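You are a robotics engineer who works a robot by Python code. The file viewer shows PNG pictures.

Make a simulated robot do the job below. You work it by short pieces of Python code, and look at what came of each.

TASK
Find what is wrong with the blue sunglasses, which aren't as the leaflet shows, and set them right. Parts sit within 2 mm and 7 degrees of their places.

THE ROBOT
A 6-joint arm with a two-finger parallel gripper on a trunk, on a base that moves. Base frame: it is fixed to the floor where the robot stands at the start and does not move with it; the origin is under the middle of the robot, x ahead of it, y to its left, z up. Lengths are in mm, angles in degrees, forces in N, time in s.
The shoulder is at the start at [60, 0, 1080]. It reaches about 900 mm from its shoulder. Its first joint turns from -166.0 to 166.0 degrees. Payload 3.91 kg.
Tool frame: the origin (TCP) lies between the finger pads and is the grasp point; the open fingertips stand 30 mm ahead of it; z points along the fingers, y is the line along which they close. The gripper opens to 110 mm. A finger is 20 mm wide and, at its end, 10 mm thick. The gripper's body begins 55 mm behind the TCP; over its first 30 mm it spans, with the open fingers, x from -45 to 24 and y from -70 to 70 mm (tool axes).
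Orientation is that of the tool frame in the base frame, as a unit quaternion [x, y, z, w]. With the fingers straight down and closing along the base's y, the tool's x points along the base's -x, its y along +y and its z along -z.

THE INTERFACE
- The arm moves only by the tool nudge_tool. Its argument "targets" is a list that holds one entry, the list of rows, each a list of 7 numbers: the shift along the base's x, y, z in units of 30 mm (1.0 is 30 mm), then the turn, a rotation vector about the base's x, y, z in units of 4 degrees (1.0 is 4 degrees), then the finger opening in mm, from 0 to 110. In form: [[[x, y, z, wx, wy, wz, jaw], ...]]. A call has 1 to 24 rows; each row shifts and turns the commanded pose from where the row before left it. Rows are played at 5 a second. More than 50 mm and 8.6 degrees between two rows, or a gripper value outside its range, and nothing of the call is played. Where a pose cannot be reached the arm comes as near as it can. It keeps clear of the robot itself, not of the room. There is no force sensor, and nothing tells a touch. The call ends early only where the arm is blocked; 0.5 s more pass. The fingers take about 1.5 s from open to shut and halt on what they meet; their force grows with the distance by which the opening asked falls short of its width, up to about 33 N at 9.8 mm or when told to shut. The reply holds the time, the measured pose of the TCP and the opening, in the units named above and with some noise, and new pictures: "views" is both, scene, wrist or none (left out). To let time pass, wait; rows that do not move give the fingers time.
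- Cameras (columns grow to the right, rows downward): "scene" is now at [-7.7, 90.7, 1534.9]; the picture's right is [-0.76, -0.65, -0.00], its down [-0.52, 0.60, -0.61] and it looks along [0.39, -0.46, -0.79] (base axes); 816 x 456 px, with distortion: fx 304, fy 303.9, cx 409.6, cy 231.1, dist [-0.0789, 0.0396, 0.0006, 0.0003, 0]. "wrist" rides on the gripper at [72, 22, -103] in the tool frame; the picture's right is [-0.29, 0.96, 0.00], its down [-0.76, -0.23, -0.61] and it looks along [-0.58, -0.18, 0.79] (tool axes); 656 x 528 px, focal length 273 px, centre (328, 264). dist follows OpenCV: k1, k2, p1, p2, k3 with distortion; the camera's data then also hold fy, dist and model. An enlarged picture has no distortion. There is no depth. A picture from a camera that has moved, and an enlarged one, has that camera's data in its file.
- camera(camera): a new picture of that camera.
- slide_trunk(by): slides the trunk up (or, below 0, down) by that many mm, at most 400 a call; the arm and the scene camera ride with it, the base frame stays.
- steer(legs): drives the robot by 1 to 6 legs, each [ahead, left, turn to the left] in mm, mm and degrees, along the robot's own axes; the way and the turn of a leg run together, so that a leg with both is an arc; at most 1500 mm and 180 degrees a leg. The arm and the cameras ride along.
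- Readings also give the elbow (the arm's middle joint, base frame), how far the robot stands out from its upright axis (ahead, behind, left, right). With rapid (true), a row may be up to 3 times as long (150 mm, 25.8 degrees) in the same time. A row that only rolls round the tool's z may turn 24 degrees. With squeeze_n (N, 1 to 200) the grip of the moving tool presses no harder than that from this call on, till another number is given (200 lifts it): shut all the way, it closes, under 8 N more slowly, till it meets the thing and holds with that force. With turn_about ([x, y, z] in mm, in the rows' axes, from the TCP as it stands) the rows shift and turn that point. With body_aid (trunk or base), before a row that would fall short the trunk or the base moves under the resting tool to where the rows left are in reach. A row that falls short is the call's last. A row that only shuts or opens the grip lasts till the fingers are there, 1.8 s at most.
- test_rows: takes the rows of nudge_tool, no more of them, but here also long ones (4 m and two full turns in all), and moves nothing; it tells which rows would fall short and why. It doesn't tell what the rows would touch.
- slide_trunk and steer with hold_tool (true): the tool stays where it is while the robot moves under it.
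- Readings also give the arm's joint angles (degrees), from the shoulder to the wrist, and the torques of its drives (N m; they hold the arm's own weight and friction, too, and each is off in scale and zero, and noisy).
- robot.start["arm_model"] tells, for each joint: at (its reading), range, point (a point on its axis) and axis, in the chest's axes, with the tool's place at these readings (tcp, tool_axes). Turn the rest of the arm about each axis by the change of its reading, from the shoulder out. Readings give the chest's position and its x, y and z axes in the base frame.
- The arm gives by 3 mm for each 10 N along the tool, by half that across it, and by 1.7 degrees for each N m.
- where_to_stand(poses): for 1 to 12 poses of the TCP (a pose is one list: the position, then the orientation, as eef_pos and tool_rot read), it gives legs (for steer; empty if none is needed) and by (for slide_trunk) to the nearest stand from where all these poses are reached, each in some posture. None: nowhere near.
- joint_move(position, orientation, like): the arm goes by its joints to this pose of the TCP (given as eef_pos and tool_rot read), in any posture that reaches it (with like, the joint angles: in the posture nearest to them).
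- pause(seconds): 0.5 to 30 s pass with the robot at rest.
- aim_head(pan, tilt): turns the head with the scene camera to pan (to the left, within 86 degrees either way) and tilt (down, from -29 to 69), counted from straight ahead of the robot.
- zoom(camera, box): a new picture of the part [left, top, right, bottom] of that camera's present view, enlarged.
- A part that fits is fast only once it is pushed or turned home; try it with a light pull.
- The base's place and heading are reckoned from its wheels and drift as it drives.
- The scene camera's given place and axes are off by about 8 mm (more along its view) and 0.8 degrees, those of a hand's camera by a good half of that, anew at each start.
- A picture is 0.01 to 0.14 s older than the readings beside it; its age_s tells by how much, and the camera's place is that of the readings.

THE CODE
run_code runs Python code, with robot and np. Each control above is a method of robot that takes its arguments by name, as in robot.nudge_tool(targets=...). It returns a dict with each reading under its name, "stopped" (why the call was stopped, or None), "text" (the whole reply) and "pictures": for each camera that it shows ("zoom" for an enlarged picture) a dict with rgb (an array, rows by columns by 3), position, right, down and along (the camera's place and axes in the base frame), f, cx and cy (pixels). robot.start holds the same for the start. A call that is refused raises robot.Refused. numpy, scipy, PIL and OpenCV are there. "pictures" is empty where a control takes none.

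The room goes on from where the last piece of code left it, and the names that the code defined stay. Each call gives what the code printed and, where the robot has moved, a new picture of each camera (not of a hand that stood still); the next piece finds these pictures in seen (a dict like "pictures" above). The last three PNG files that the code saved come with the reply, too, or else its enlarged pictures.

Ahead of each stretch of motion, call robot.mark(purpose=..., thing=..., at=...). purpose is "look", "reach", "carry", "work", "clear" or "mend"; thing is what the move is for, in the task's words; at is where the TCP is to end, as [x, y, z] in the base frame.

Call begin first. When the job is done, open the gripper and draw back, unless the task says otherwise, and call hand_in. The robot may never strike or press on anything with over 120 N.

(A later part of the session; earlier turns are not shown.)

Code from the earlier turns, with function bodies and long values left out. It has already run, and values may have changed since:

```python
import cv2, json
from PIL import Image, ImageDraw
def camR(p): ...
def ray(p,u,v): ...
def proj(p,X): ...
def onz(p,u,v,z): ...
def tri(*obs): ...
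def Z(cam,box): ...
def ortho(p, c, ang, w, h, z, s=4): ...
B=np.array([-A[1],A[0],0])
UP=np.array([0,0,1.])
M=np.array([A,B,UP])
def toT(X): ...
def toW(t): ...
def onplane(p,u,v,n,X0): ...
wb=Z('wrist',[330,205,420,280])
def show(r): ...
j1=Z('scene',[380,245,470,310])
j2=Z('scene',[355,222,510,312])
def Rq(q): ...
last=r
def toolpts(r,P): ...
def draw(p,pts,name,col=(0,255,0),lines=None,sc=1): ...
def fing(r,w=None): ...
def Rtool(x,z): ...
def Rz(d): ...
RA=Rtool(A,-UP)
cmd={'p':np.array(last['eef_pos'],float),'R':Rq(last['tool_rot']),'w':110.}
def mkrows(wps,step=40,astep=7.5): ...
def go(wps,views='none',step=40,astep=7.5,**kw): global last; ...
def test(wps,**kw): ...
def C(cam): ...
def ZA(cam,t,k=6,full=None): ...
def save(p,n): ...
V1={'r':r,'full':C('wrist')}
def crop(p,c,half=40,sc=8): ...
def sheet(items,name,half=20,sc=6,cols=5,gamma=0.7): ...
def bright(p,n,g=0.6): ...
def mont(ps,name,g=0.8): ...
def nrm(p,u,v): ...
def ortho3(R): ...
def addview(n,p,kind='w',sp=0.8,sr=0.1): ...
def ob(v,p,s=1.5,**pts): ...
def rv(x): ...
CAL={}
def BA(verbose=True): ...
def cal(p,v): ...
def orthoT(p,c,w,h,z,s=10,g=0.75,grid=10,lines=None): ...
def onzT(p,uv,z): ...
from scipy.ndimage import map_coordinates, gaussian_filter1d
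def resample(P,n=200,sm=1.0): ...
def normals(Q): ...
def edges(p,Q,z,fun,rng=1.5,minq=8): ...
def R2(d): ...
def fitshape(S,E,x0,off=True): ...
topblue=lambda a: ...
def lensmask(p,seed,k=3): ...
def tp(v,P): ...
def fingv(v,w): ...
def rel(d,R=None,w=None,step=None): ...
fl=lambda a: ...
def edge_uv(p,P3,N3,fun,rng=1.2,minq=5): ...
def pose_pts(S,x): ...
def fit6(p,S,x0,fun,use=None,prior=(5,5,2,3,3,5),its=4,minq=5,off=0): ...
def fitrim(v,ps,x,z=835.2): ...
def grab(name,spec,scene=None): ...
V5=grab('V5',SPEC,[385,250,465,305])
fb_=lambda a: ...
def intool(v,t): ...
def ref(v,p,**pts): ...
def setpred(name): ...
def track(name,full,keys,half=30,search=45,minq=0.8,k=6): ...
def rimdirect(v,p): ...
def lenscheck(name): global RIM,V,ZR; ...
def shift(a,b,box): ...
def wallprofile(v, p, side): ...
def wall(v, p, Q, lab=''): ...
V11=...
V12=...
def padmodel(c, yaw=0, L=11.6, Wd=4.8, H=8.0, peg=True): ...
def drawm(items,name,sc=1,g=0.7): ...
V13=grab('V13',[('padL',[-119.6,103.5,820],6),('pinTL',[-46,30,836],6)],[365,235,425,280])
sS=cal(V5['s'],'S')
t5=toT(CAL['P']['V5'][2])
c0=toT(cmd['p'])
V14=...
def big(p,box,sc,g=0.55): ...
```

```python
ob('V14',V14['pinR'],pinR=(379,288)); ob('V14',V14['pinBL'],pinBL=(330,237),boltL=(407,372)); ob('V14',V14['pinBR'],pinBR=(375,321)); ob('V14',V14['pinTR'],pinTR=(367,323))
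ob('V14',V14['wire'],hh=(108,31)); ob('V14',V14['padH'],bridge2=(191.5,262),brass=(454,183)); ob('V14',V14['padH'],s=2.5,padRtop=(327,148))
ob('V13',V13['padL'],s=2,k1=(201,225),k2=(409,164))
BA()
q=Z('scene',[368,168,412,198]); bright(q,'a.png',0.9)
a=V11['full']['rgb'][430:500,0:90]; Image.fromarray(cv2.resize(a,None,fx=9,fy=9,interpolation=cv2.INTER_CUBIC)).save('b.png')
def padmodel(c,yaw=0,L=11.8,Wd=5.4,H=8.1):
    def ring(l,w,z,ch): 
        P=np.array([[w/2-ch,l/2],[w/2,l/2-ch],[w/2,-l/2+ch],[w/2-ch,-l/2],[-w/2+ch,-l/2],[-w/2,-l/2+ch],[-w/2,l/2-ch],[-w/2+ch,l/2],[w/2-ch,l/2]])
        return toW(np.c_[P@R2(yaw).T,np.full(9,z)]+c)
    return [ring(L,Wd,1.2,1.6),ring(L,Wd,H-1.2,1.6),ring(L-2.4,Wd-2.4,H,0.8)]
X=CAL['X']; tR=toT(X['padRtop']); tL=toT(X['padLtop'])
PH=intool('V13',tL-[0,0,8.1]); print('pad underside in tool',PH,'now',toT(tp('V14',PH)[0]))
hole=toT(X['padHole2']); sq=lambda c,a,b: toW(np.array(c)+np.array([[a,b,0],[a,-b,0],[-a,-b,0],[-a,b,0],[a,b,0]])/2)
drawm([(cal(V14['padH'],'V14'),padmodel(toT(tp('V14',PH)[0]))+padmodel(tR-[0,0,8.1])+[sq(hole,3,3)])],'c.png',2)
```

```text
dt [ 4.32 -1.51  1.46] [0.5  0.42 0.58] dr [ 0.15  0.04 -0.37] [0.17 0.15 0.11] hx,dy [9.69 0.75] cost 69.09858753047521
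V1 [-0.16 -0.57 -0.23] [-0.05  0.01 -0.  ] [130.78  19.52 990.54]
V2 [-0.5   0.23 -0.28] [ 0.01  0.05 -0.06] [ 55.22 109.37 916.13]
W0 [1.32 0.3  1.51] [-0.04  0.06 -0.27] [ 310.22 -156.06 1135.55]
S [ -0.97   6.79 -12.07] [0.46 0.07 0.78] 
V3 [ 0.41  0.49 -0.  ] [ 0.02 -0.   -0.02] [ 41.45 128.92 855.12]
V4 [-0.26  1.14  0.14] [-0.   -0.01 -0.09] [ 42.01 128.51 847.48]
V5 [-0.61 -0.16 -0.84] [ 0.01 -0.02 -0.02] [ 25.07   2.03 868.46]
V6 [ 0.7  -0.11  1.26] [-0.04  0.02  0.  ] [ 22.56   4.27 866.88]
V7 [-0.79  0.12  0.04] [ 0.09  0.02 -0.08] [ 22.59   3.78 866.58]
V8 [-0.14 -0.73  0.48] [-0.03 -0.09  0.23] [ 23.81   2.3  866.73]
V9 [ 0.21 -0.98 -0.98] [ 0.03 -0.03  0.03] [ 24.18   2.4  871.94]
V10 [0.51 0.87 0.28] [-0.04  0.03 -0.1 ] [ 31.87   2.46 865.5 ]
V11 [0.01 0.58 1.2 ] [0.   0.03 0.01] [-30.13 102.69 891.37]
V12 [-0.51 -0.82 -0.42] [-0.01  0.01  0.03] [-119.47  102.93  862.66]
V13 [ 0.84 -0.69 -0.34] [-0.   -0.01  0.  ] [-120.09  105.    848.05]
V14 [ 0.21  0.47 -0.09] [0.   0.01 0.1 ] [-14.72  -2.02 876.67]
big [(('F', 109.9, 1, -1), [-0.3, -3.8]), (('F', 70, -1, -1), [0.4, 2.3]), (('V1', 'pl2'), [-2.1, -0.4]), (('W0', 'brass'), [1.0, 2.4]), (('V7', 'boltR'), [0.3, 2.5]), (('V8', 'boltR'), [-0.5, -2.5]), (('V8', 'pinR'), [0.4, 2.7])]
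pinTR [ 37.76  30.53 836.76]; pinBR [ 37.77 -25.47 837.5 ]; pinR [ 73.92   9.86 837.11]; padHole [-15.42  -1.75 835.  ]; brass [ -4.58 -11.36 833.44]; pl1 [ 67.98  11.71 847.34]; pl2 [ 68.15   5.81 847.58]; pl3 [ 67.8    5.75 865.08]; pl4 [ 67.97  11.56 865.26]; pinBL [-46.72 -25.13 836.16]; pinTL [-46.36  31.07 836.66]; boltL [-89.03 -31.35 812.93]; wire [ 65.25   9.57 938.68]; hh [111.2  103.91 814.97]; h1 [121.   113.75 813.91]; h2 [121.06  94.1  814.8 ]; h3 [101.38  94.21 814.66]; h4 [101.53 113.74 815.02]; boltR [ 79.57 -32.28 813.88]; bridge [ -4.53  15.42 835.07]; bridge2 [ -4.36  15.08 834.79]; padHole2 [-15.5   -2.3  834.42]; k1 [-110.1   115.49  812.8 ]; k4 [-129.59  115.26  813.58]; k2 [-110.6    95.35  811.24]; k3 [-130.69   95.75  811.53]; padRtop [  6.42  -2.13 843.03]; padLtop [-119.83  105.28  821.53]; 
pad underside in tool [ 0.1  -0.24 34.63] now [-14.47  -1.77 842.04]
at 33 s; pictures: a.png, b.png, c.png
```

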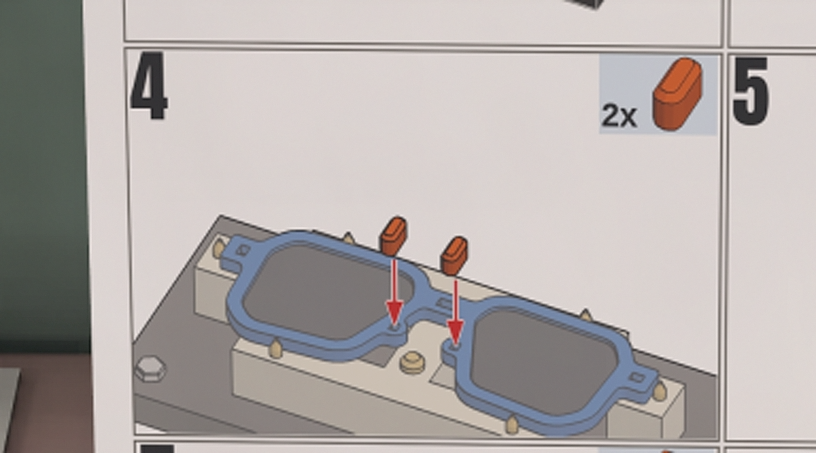

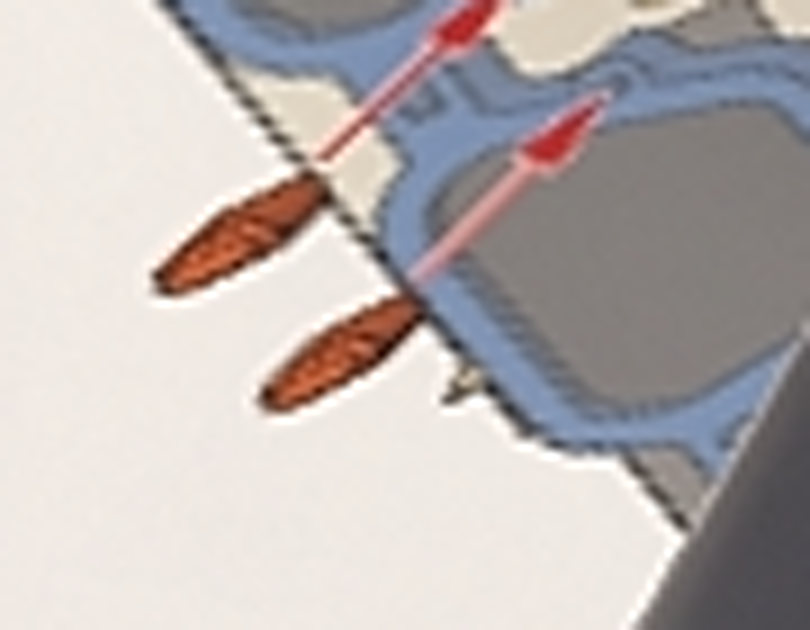

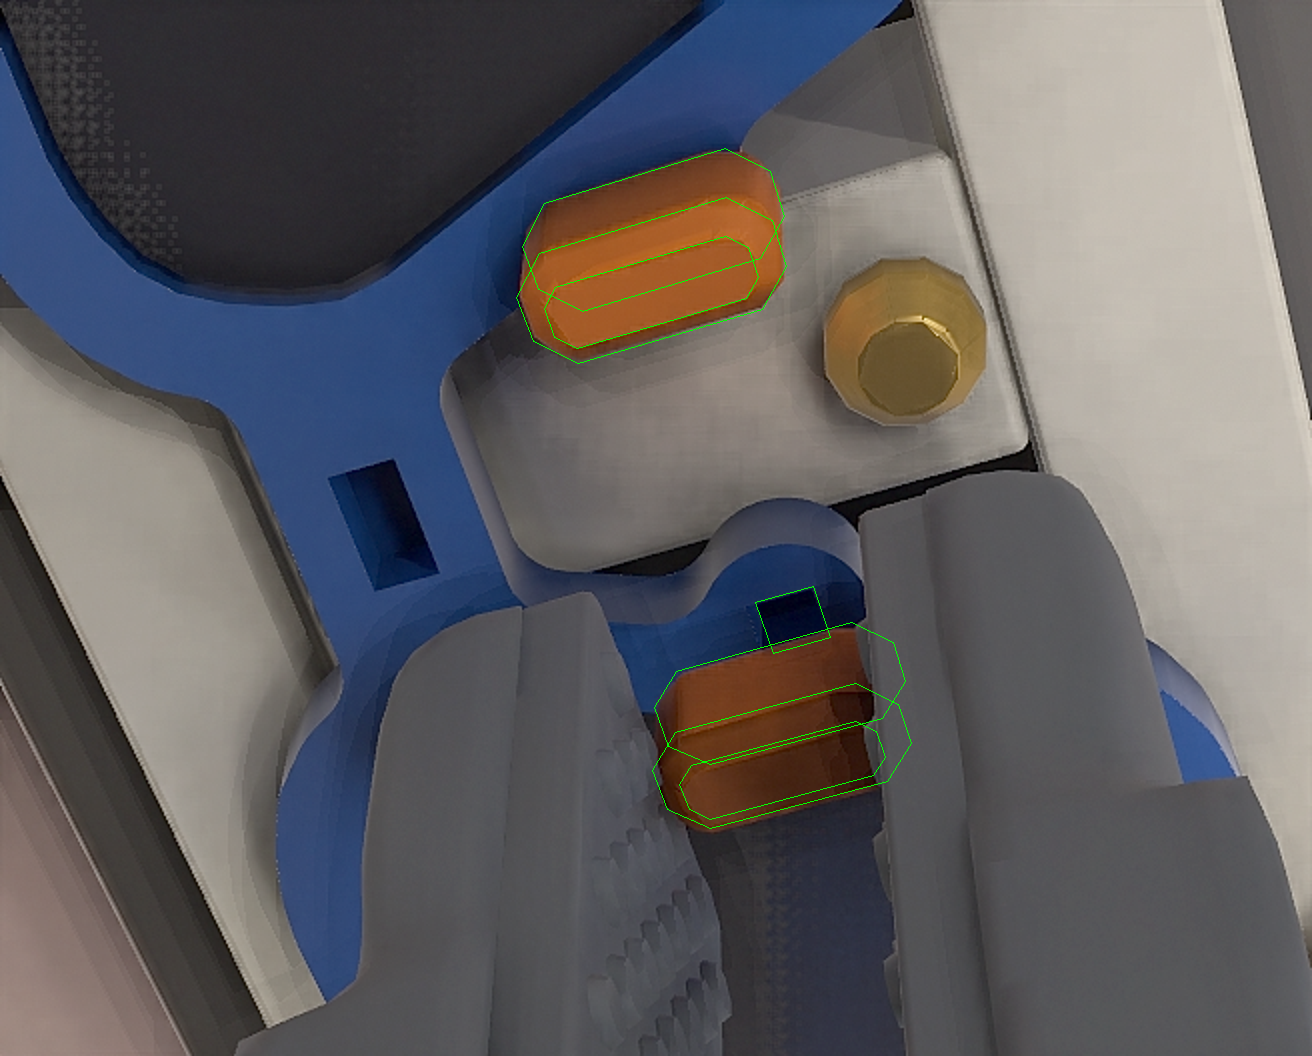

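```python
def prof(p,v,u0,u1,fun,rows=3):
    f=fun(p['rgb'][v-rows:v+rows+1,u0:u1].astype(float)).mean(0); g=np.abs(gaussian_filter1d(f,1.0,order=1)); k=int(np.argmax(g[1:-1]))+1
    return u0+k+(g[k-1]-g[k+1])/(2*(g[k-1]-2*g[k]+g[k+1]))
rb=lambda a:a[...,0]-a[...,2]; gr=lambda a:a.mean(-1)
def aat(p,u,v,b): return toT(onplane(cal(p,'S'),u,v,B,toW([0,b,0])))
# pick: fingers against pad
l,r_=prof(V13['s'],280,252,272,rb),prof(V13['s'],280,326,342,rb); print(l,r_,aat(V13['s'],(l+r_)/2,280,105-15.5))
l,r_=prof(j1,106,116,127,rb,1),prof(j1,106,129,140,rb,1); print(l,r_,aat(j1,(l+r_)/2,106,105-4))
# now: gripper rail against right pad
s=V14['s']
l,r_=prof(s,280,418,434,rb),prof(s,280,446,460,rb); print('padR',l,r_,aat(s,(l+r_)/2,280,-2-4))
l,r_=prof(s,285,282,296,gr),prof(s,285,382,398,gr); print('finger',l,r_,aat(s,(l+r_)/2,285,-2-15.5))
print('hole in first view',aat(j1,367,290,-2.0),'padR in first view',aat(j1,(prof(j1,288,410,421,rb,1)+prof(j1,288,424,436,rb,1))/2,288,-6))
```

```text
262.5288447908894 334.85640237489656 [-120.14   89.5   825.93]
121.19307160044741 133.46754303004988 [-119.64  101.    824.19]
padR 425.9959993087178 452.59534554407134 [  6.74  -6.   841.98]
finger 288.24682475173523 390.8641209439241 [-14.91 -17.5  856.22]
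hole in first view [-15.68  -2.   835.03] padR in first view [  5.9   -6.   842.52]
at 33 s; pictures: none, as the robot has not moved
```

```python
ref('V14',V14['pinR'],pinR=(379,288)); ref('V14',V14['pinBL'],pinBL=(330,237),boltL=(407,372)); ref('V14',V14['pinBR'],pinBR=(375,321)); ref('V14',V14['pinTR'],pinTR=(367,323))
ref('V14',V14['wire'],hh=(108,31)); ref('V14',V14['padH'],bridge2=(191.5,262),brass=(454,183),padRtop=(327,148))
def padcheck(name):
    V=grab(name,[('padH',[-12,0,838],6)],[400,265,450,300])
    track(name,V['full'],['pinR','pinBR','pinTR','boltL','bridge2','brass','padRtop'])
    now=toT(tp(name,PH+[-0.15,0,0])[0]); hole=toT(CAL['X']['padHole2']); print('pad',now,'hole',hole,'to go',hole-now,last['joint torques'])
    drawm([(cal(V['padH'],name),padmodel(now)+[sq(hole,3,3)])],'a.png',2); return V
r=go([rel([-0.5,-0.5,-3.2],step=1.7)])
V15=padcheck('V15')
```

```text
t 33.5 stopped None T [-14.91  -3.42 872.7 ] err [ 1.19 -1.12 -1.1 ] rot err [ 0.06 -0.41 -0.13] w 10.9
tracked {'pinR': 0.99, 'pinBR': 0.99, 'pinTR': 0.96, 'boltL': 0.98, 'bridge2': 0.98, 'brass': 0.91, 'padRtop': 0.98}
V15 TCP [-15.3   -2.59 872.95] cmd [-16.1  -2.3 873.8] rot [-0.03 -0.27  0.01]
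pad [-15.19  -2.37 838.33] hole [-15.57  -2.34 834.36] to go [-0.38  0.03 -3.96] [0.78, -14.53, -0.69, -4.54, -0.08, -0.2, -0.13]
at 33 s; pictures: scene, wrist, a.png
```

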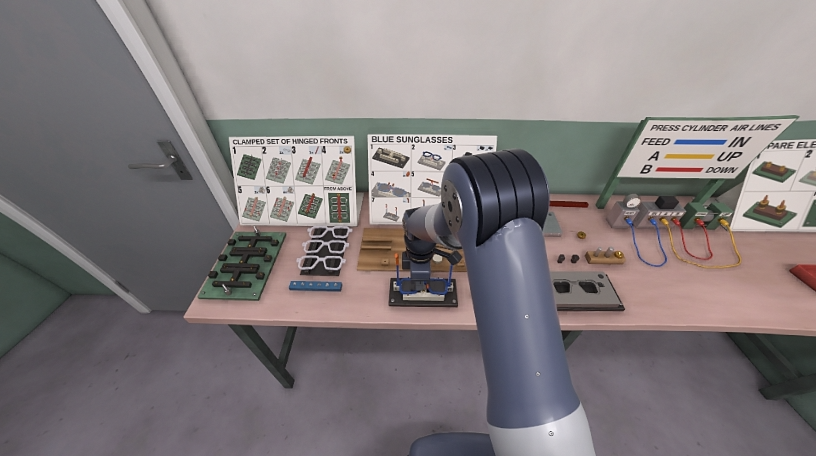

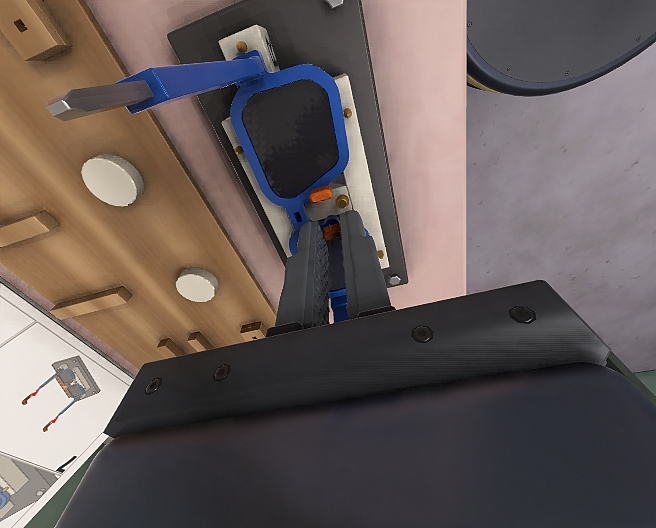

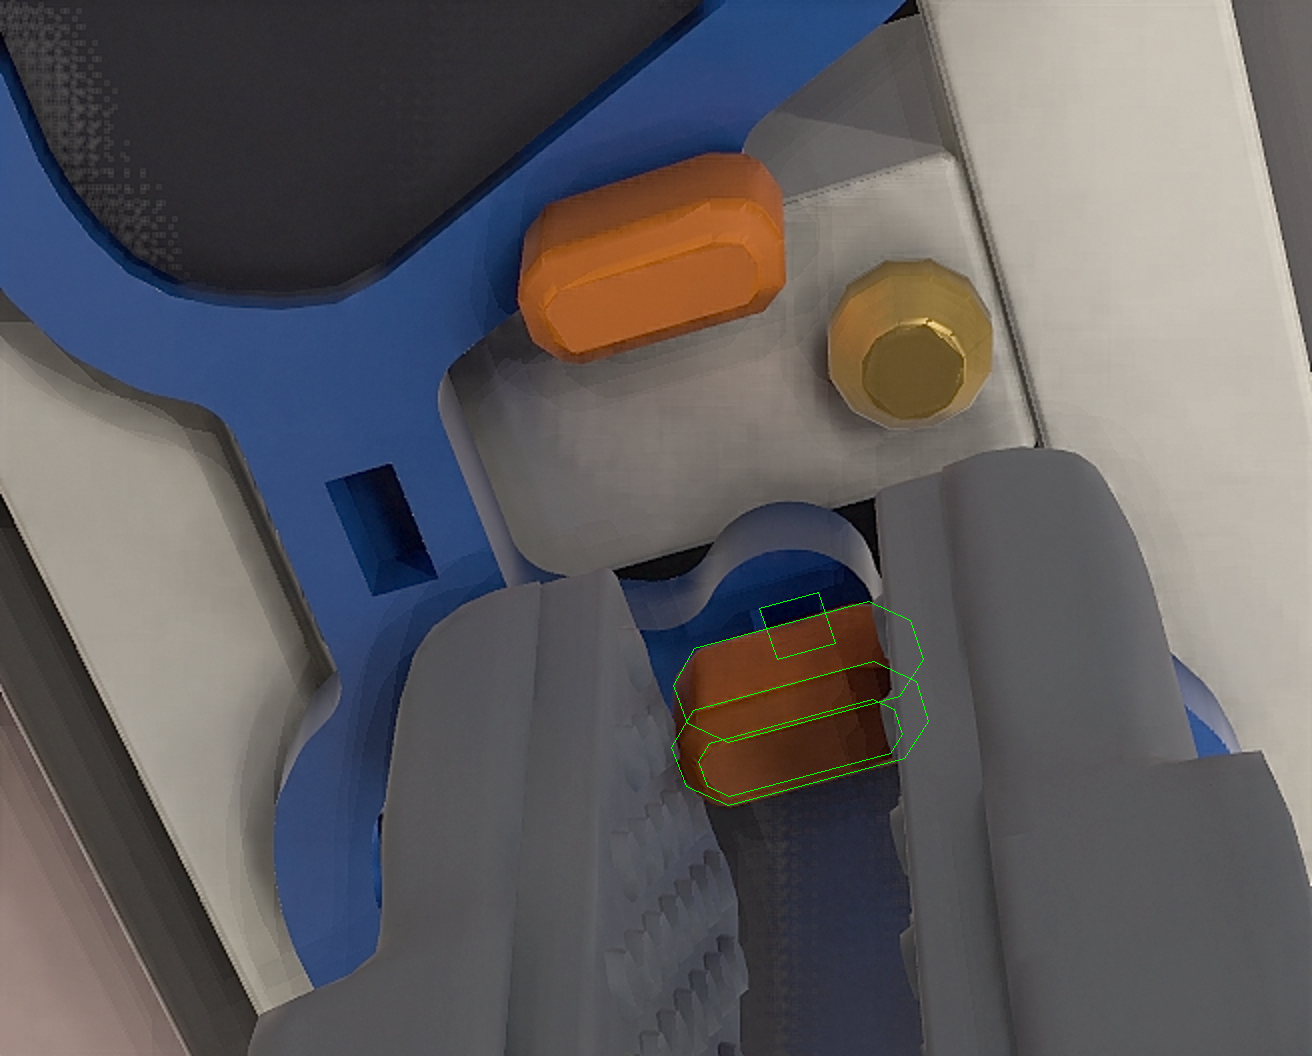

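```python
r=go([rel([-0.2,0,-3.2],step=1.2)])
V16=padcheck('V16')
```

```text
t 34.2 stopped None T [-16.44  -3.76 872.  ] err [-0.14 -1.46  1.4 ] rot err [ 0.11 -0.31 -0.13] w 10.9
tracked {'pinR': 0.98, 'pinBR': 0.98, 'pinTR': 0.93, 'boltL': 0.96, 'bridge2': 0.98, 'brass': 0.89, 'padRtop': 0.97}
V16 TCP [-15.6   -3.03 870.81] cmd [-16.3  -2.3 870.6] rot [ 0.03 -0.25  0.01]
pad [-15.5   -2.78 836.18] hole [-15.6   -2.3  834.34] to go [-0.1   0.47 -1.84] [0.11, -13.72, -1.02, -4.04, -0.05, -0.11, -0.12]
at 34 s; pictures: scene, wrist, a.png
```

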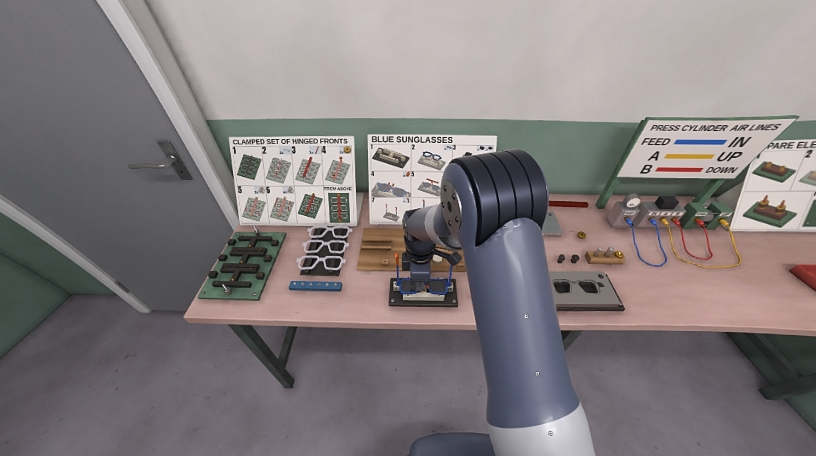

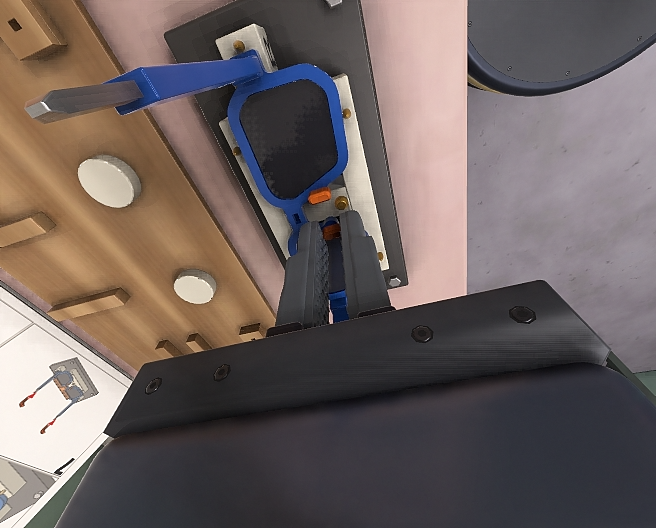

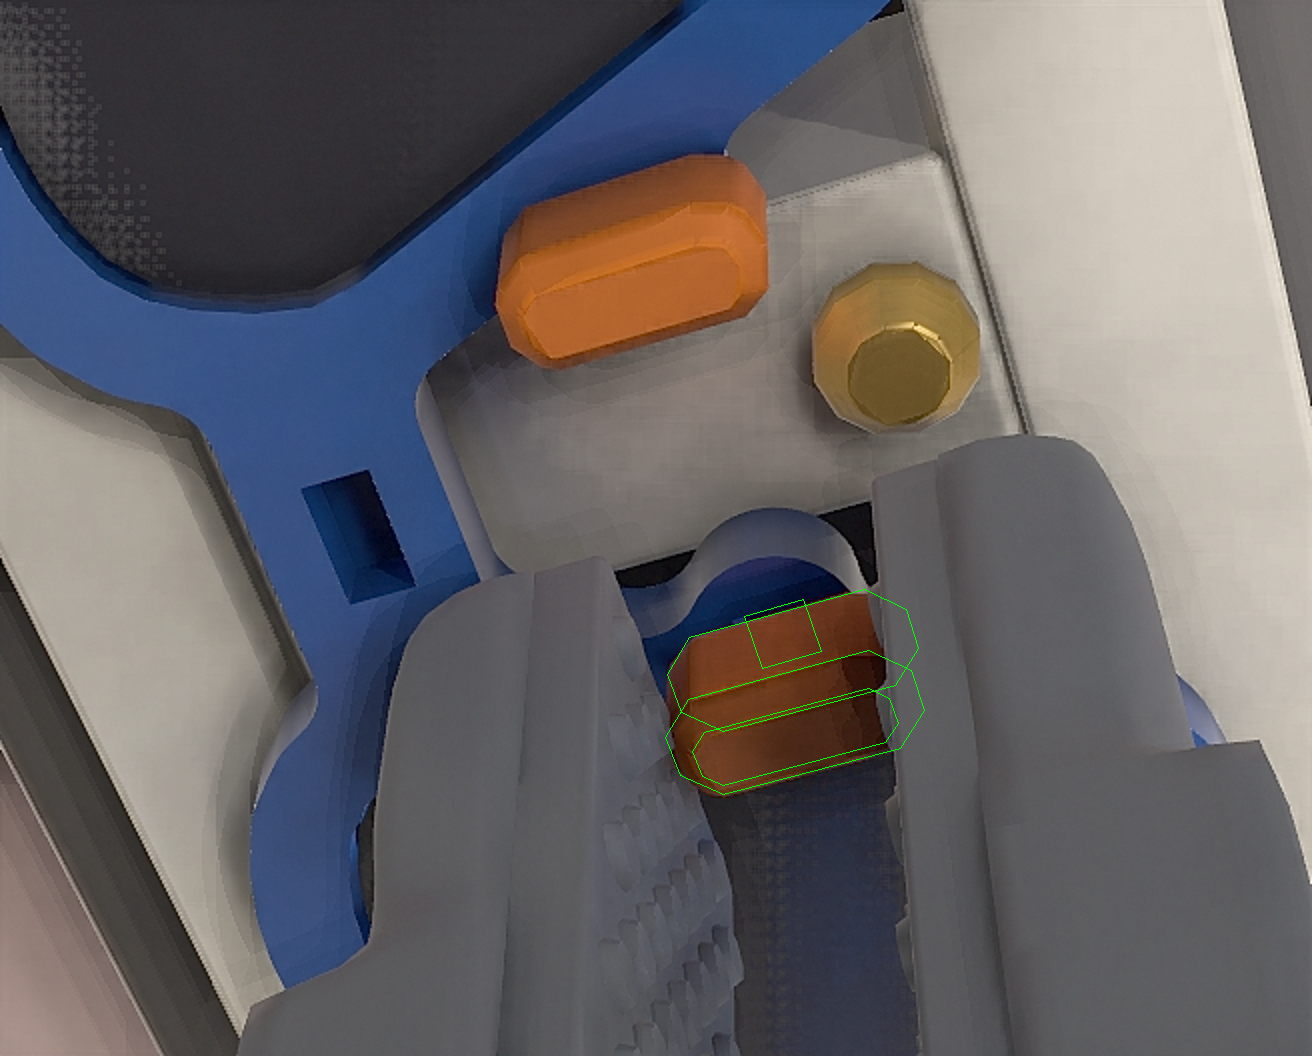

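```python
robot.mark(purpose='work',thing='left nose pad (push home)',at=toW([-15.5,-2.3,869.5]).tolist())
r=go([rel([0,0.6,-1.0]),(cmd['p']+np.array([0,0.6,-4.2])@M,None,None,1.2),(None,None,None)])
V17=padcheck('V17'); print(toT(CAL['X']['padRtop']))
```

```text
t 35.3 stopped None T [-14.75  -2.51 867.7 ] err [ 1.55 -0.81  1.3 ] rot err [ 0.01 -0.26 -0.29] w 10.9
tracked {'pinR': 0.98, 'pinBR': 0.98, 'pinTR': 0.91, 'boltL': 0.98, 'bridge2': 0.96, 'padRtop': 0.97}
V17 TCP [-15.67  -2.31 868.44] cmd [-16.3  -1.7 866.4] rot [ 0.17 -0.35 -0.04]
pad [-15.51  -1.97 833.82] hole [-15.61  -2.31 834.46] to go [-0.1  -0.33  0.65] [-1.4, -12.09, -0.81, -3.66, 0.08, -0.17, -0.04]
[  5.73  -2.92 841.95]
at 35 s; pictures: scene, wrist, a.png
```

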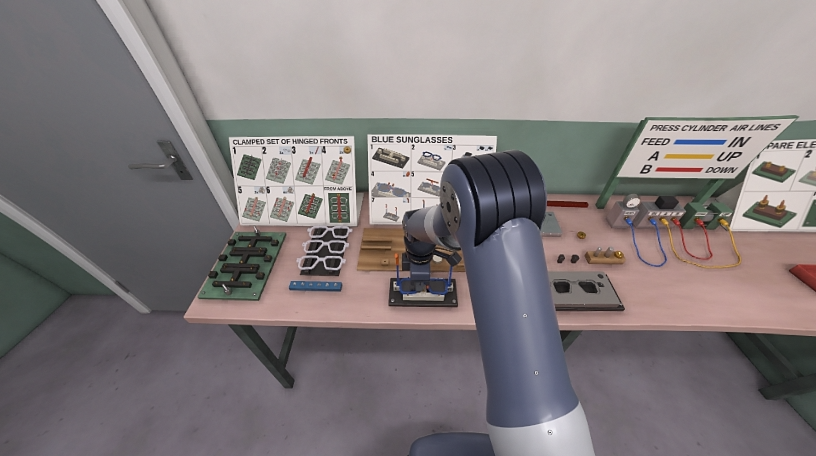

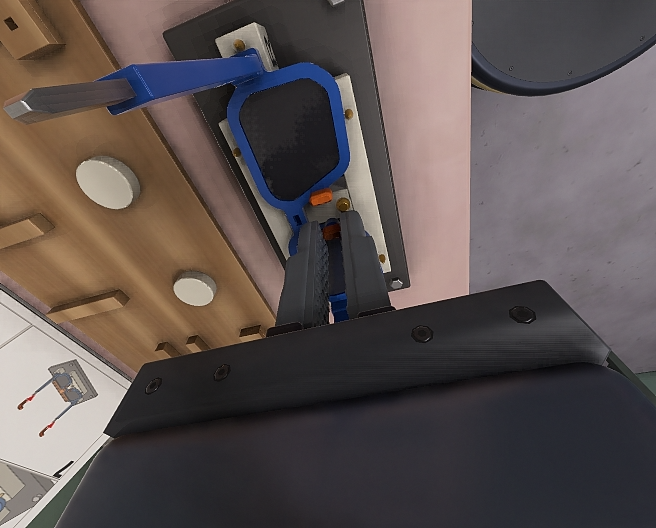

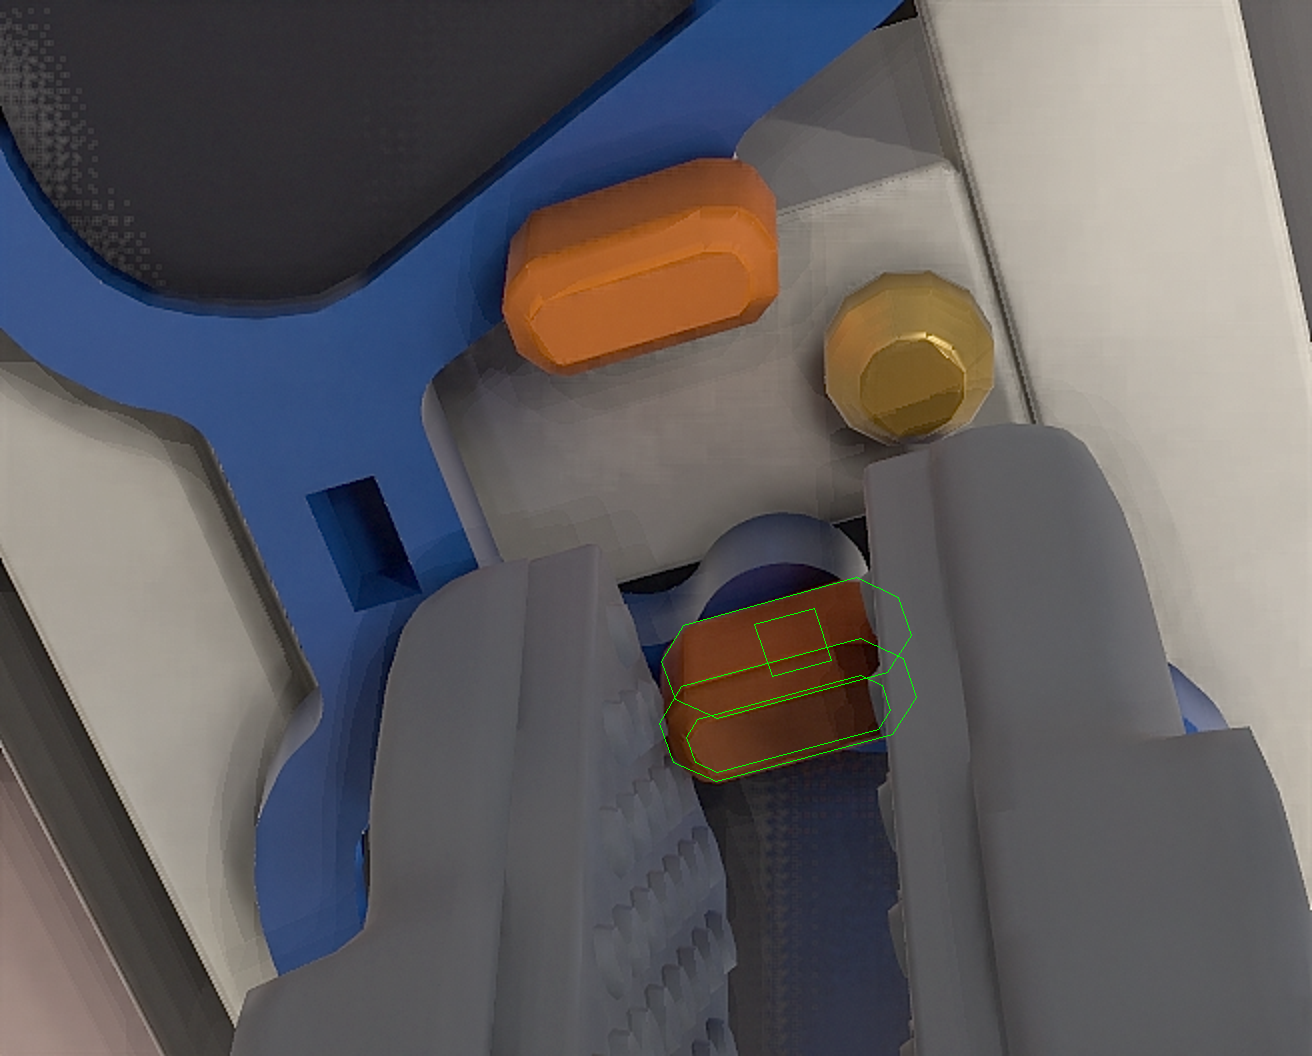

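```python
r=go([rel([0,0,-4],step=1.4),(None,None,None)])
V18=padcheck('V18')
r=go([rel([0.3,-0.2,8.3],step=2.8),(None,None,None)])
V19=grab('V19',[('padH',[-12,0,838],6)],[400,265,450,300])
track('V19',V19['full'],['pinR','pinBR','pinTR','boltL','brass']); print(last['joint torques'])
boxes=dict(pinBL=(170,362,210,400),pinBR=(570,368,610,405),Lrim=(80,320,130,370),Rrim=(650,335,700,385),Ltemple=(35,150,90,265),padR=(420,240,460,312),rail=(220,150,290,240))
for n,(a,b) in dict(s17_18=(V17,V18),s18_19=(V18,V19),s15_19=(V15,V19)).items(): print(n,{k:np.round(shift(a['s'],b['s'],bx),1).tolist() for k,bx in boxes.items()})
mont([V18['padH'],V19['padH']],'a.png',0.65)
```

```text
t 36.2 stopped None T [-16.48  -2.76 867.7 ] err [-0.18 -1.06  5.3 ] rot err [ 0.16 -0.2  -0.13] w 10.9
tracked {'pinR': 0.98, 'pinBR': 0.98, 'pinTR': 0.9, 'boltL': 0.95, 'bridge2': 0.96, 'padRtop': 0.96}
V18 TCP [-15.67  -2.35 866.79] cmd [-16.3  -1.7 862.4] rot [ 0.21 -0.26  0.04]
pad [-15.56  -1.99 832.16] hole [-15.56  -2.3  834.5 ] to go [ 0.   -0.31  2.34] [0.49, -9.85, -1.01, -2.52, -0.04, -0.36, -0.17]
t 37.2 stopped None T [-15.56  -2.78 869.7 ] err [ 0.44 -0.88 -1.  ] rot err [ 0.11 -0.31 -0.13] w 10.9
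tracked {'pinR': 0.98, 'pinBR': 0.95, 'pinTR': 0.81, 'boltL': 0.96, 'brass': 0.83}
V19 TCP [-15.82  -2.55 869.23] cmd [-16.   -1.9 870.7] rot [ 0.13 -0.18  0.03]
[-0.56, -14.4, -0.47, -4.5, -0.11, 0.0, -0.06]
s17_18 {'pinBL': [0.6, -0.7], 'pinBR': [0.3, -0.7], 'Lrim': [1.1, -0.2], 'Rrim': [0.4, -0.6], 'Ltemple': [0.5, -0.7], 'padR': [0.4, 2.4], 'rail': [0.7, 4.8]}
s18_19 {'pinBL': [-0.0, -0.1], 'pinBR': [0.7, 0.2], 'Lrim': [0.2, -3.3], 'Rrim': [-0.8, -2.6], 'Ltemple': [-1.3, -0.0], 'padR': [0.1, -6.0], 'rail': [-0.8, 1.9]}
s15_19 {'pinBL': [-0.2, -1.0], 'pinBR': [-0.2, -1.1], 'Lrim': [1.3, -3.9], 'Rrim': [-1.0, -3.0], 'Ltemple': [-0.2, -0.8], 'padR': [0.8, -1.0], 'rail': [-3.3, 2.7]}
at 37 s; pictures: scene, wrist, a.png
```

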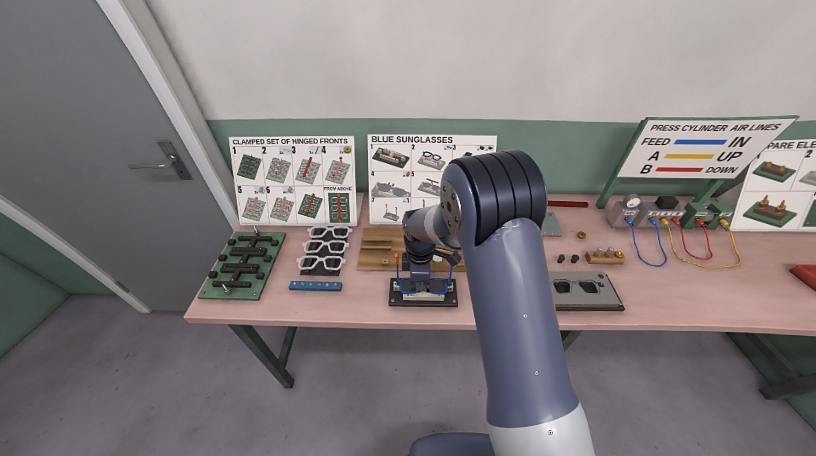

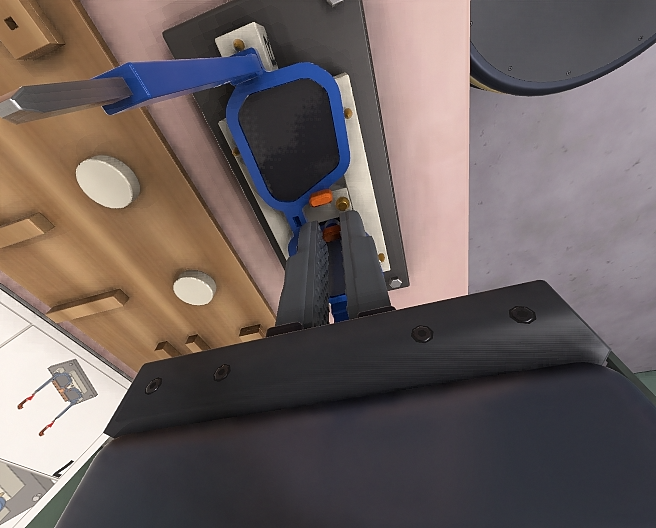

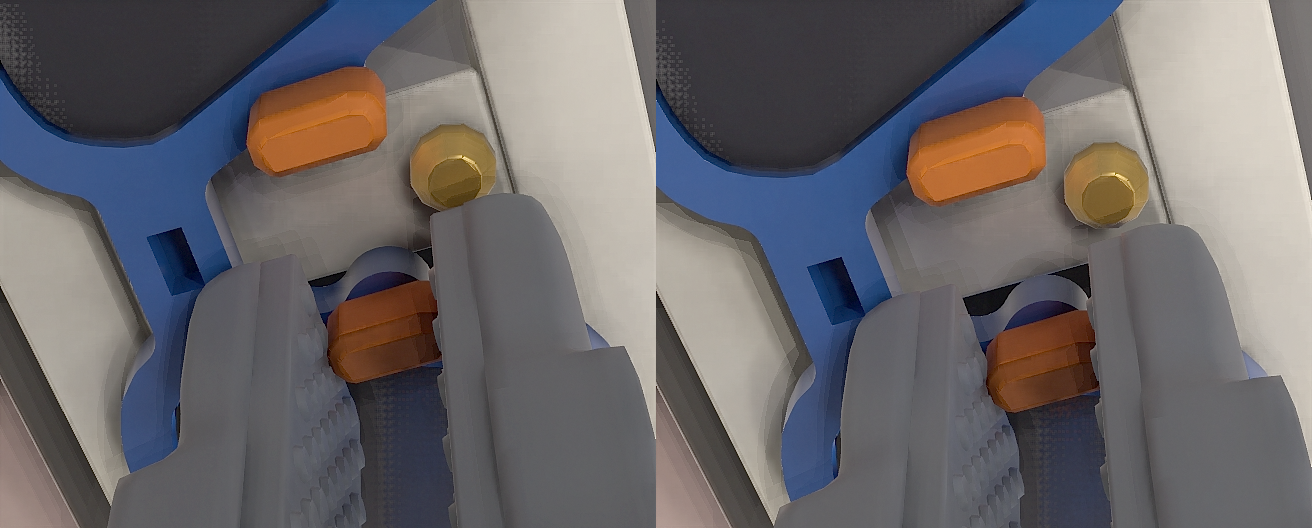

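```python
ims=[orthoT(cal(p,v),(158,10),50,120,826,7) for p,v in((V1['bar'],'V1'),(wb,'W0'),(j2,'S'))]
Image.fromarray(np.hstack(ims)).save('a.png')
mont([V1['barc'],V1['tip']],'b.png',0.8)
```

```text
at 37 s; pictures: a.png, b.png
```

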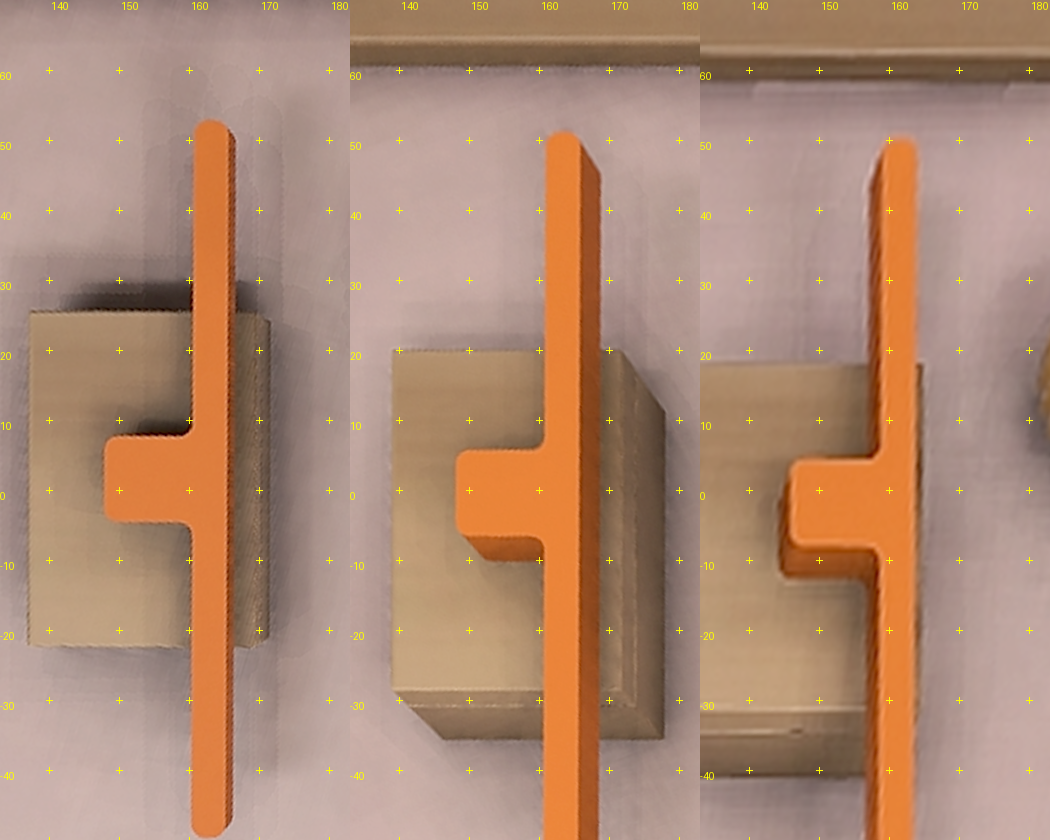

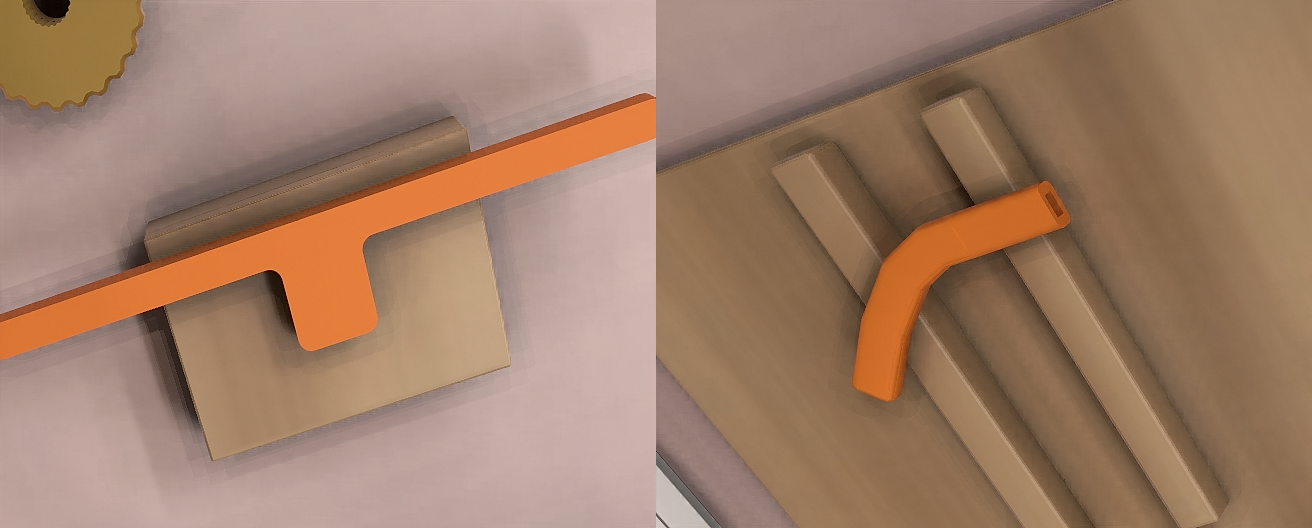

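```python
robot.mark(purpose='clear',thing='left nose pad',at=toW([-15,-3,890]).tolist())
r=go([rel([0,0,-2.4]),(None,None,17),(None,None,17),(toW([-15.7,-2,880]),None,17,7)],squeeze_n=200)
V20=grab('V20',[('padH',[-8,2,838],5)],[400,265,450,300])
RB=Rtool(-B,-UP)
robot.mark(purpose='reach',thing='brow bar',at=toW([162.2,-18.3,848]).tolist())
r=go([(toW([-12,-14,900]),None,17,25),(toW([15,-36,910]),Rz(-8)@RA,17,40),(toW([70,-42,910]),Rz(-30)@RA,16,40),(toW([135,-28,898]),Rz(-68)@RA,15,40),(toW([161,-18,876]),RB,15,40),(toW([162.2,-18,861]),RB,15,8)])
V21=grab('V21',[('bar',[160,-5,821],2.6),('barN',[162,-40,821],6),('stub',[153,2,821],6),('boltR',[80,-32,814],6),('pinR',[74,10,837],6)],[455,265,510,310])
mont([V20['padH'],V21['bar']],'a.png',0.7); mont([V21['barN'],V21['stub']],'b.png',0.7); bright(V20['s'],'c.png')
```

```text
t 38.9 stopped None T [-17.24  -3.25 878.9 ] err [-1.54 -1.25 -1.1 ] rot err [ 0.    0.   -0.13] w 17.0
t 42.8 stopped None T [163.95 -18.43 860.4 ] err [ 1.75 -0.43 -0.6 ] rot err [ 0.    0.   -0.11] w 15.9
at 43 s; pictures: scene, wrist, a.png, b.png, c.png
```

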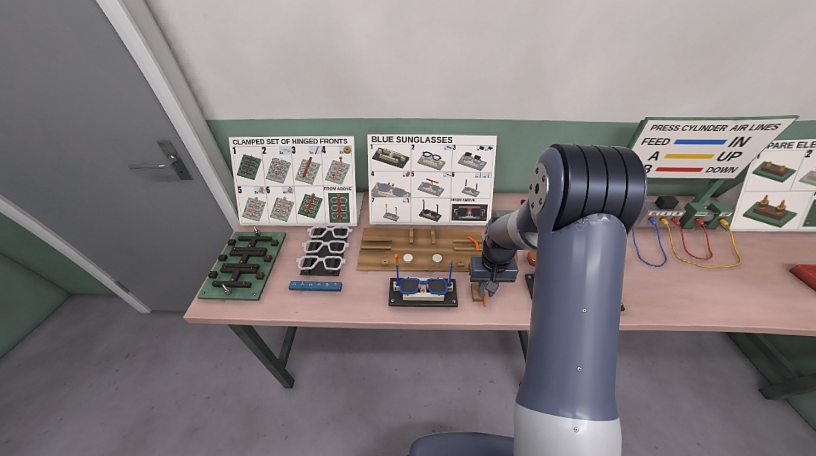

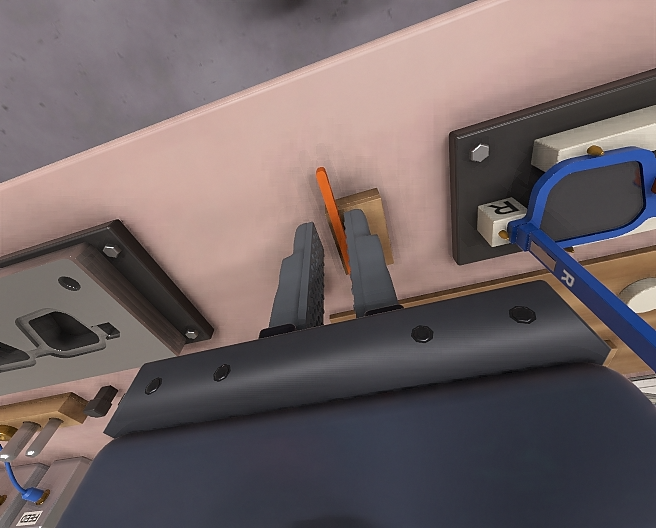

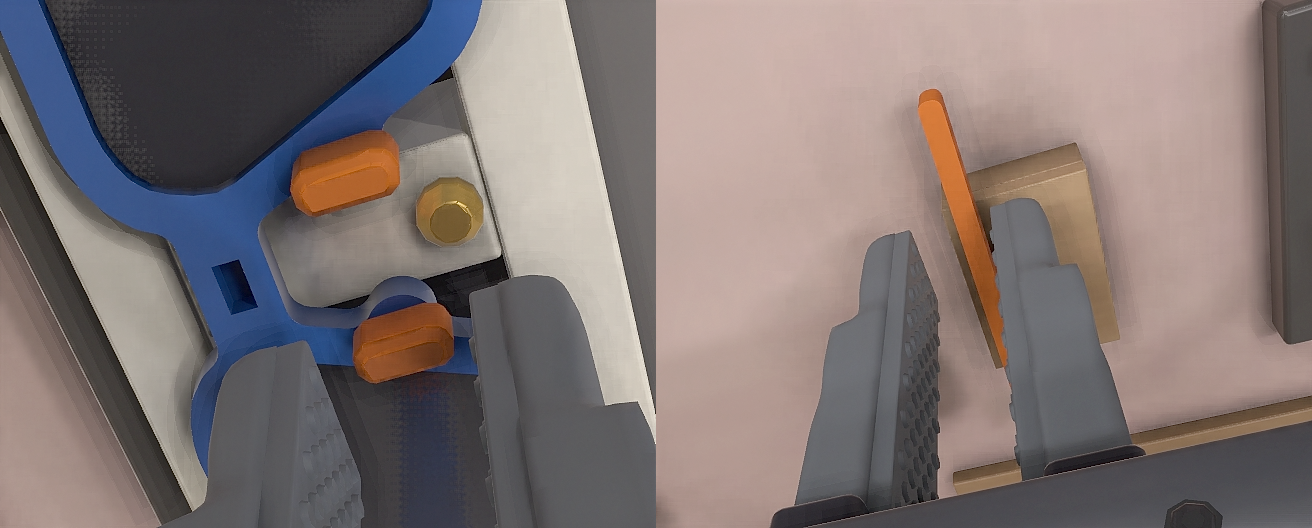

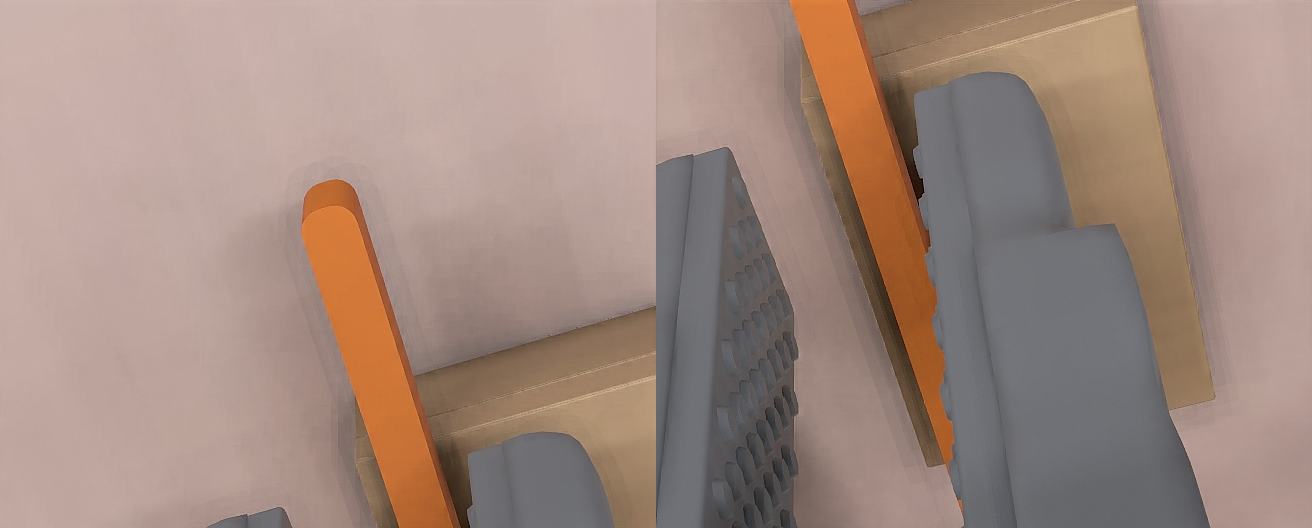

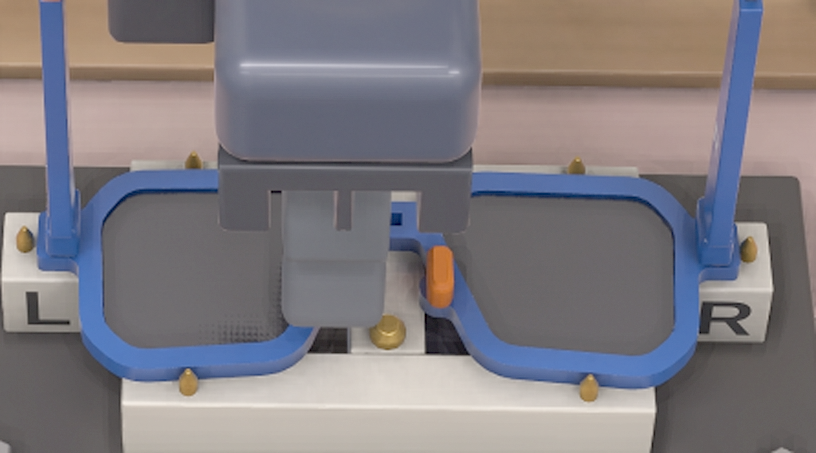

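```python
V21['pinBR']=ZA('wrist',[38,-25,837],6,V21['full'])
mont([V21['boltR'],V21['pinR']],'a.png',0.7); mont([V21['pinBR'],V1['bar']],'b.png',0.7)
```

```text
at 43 s; pictures: a.png, b.png
```

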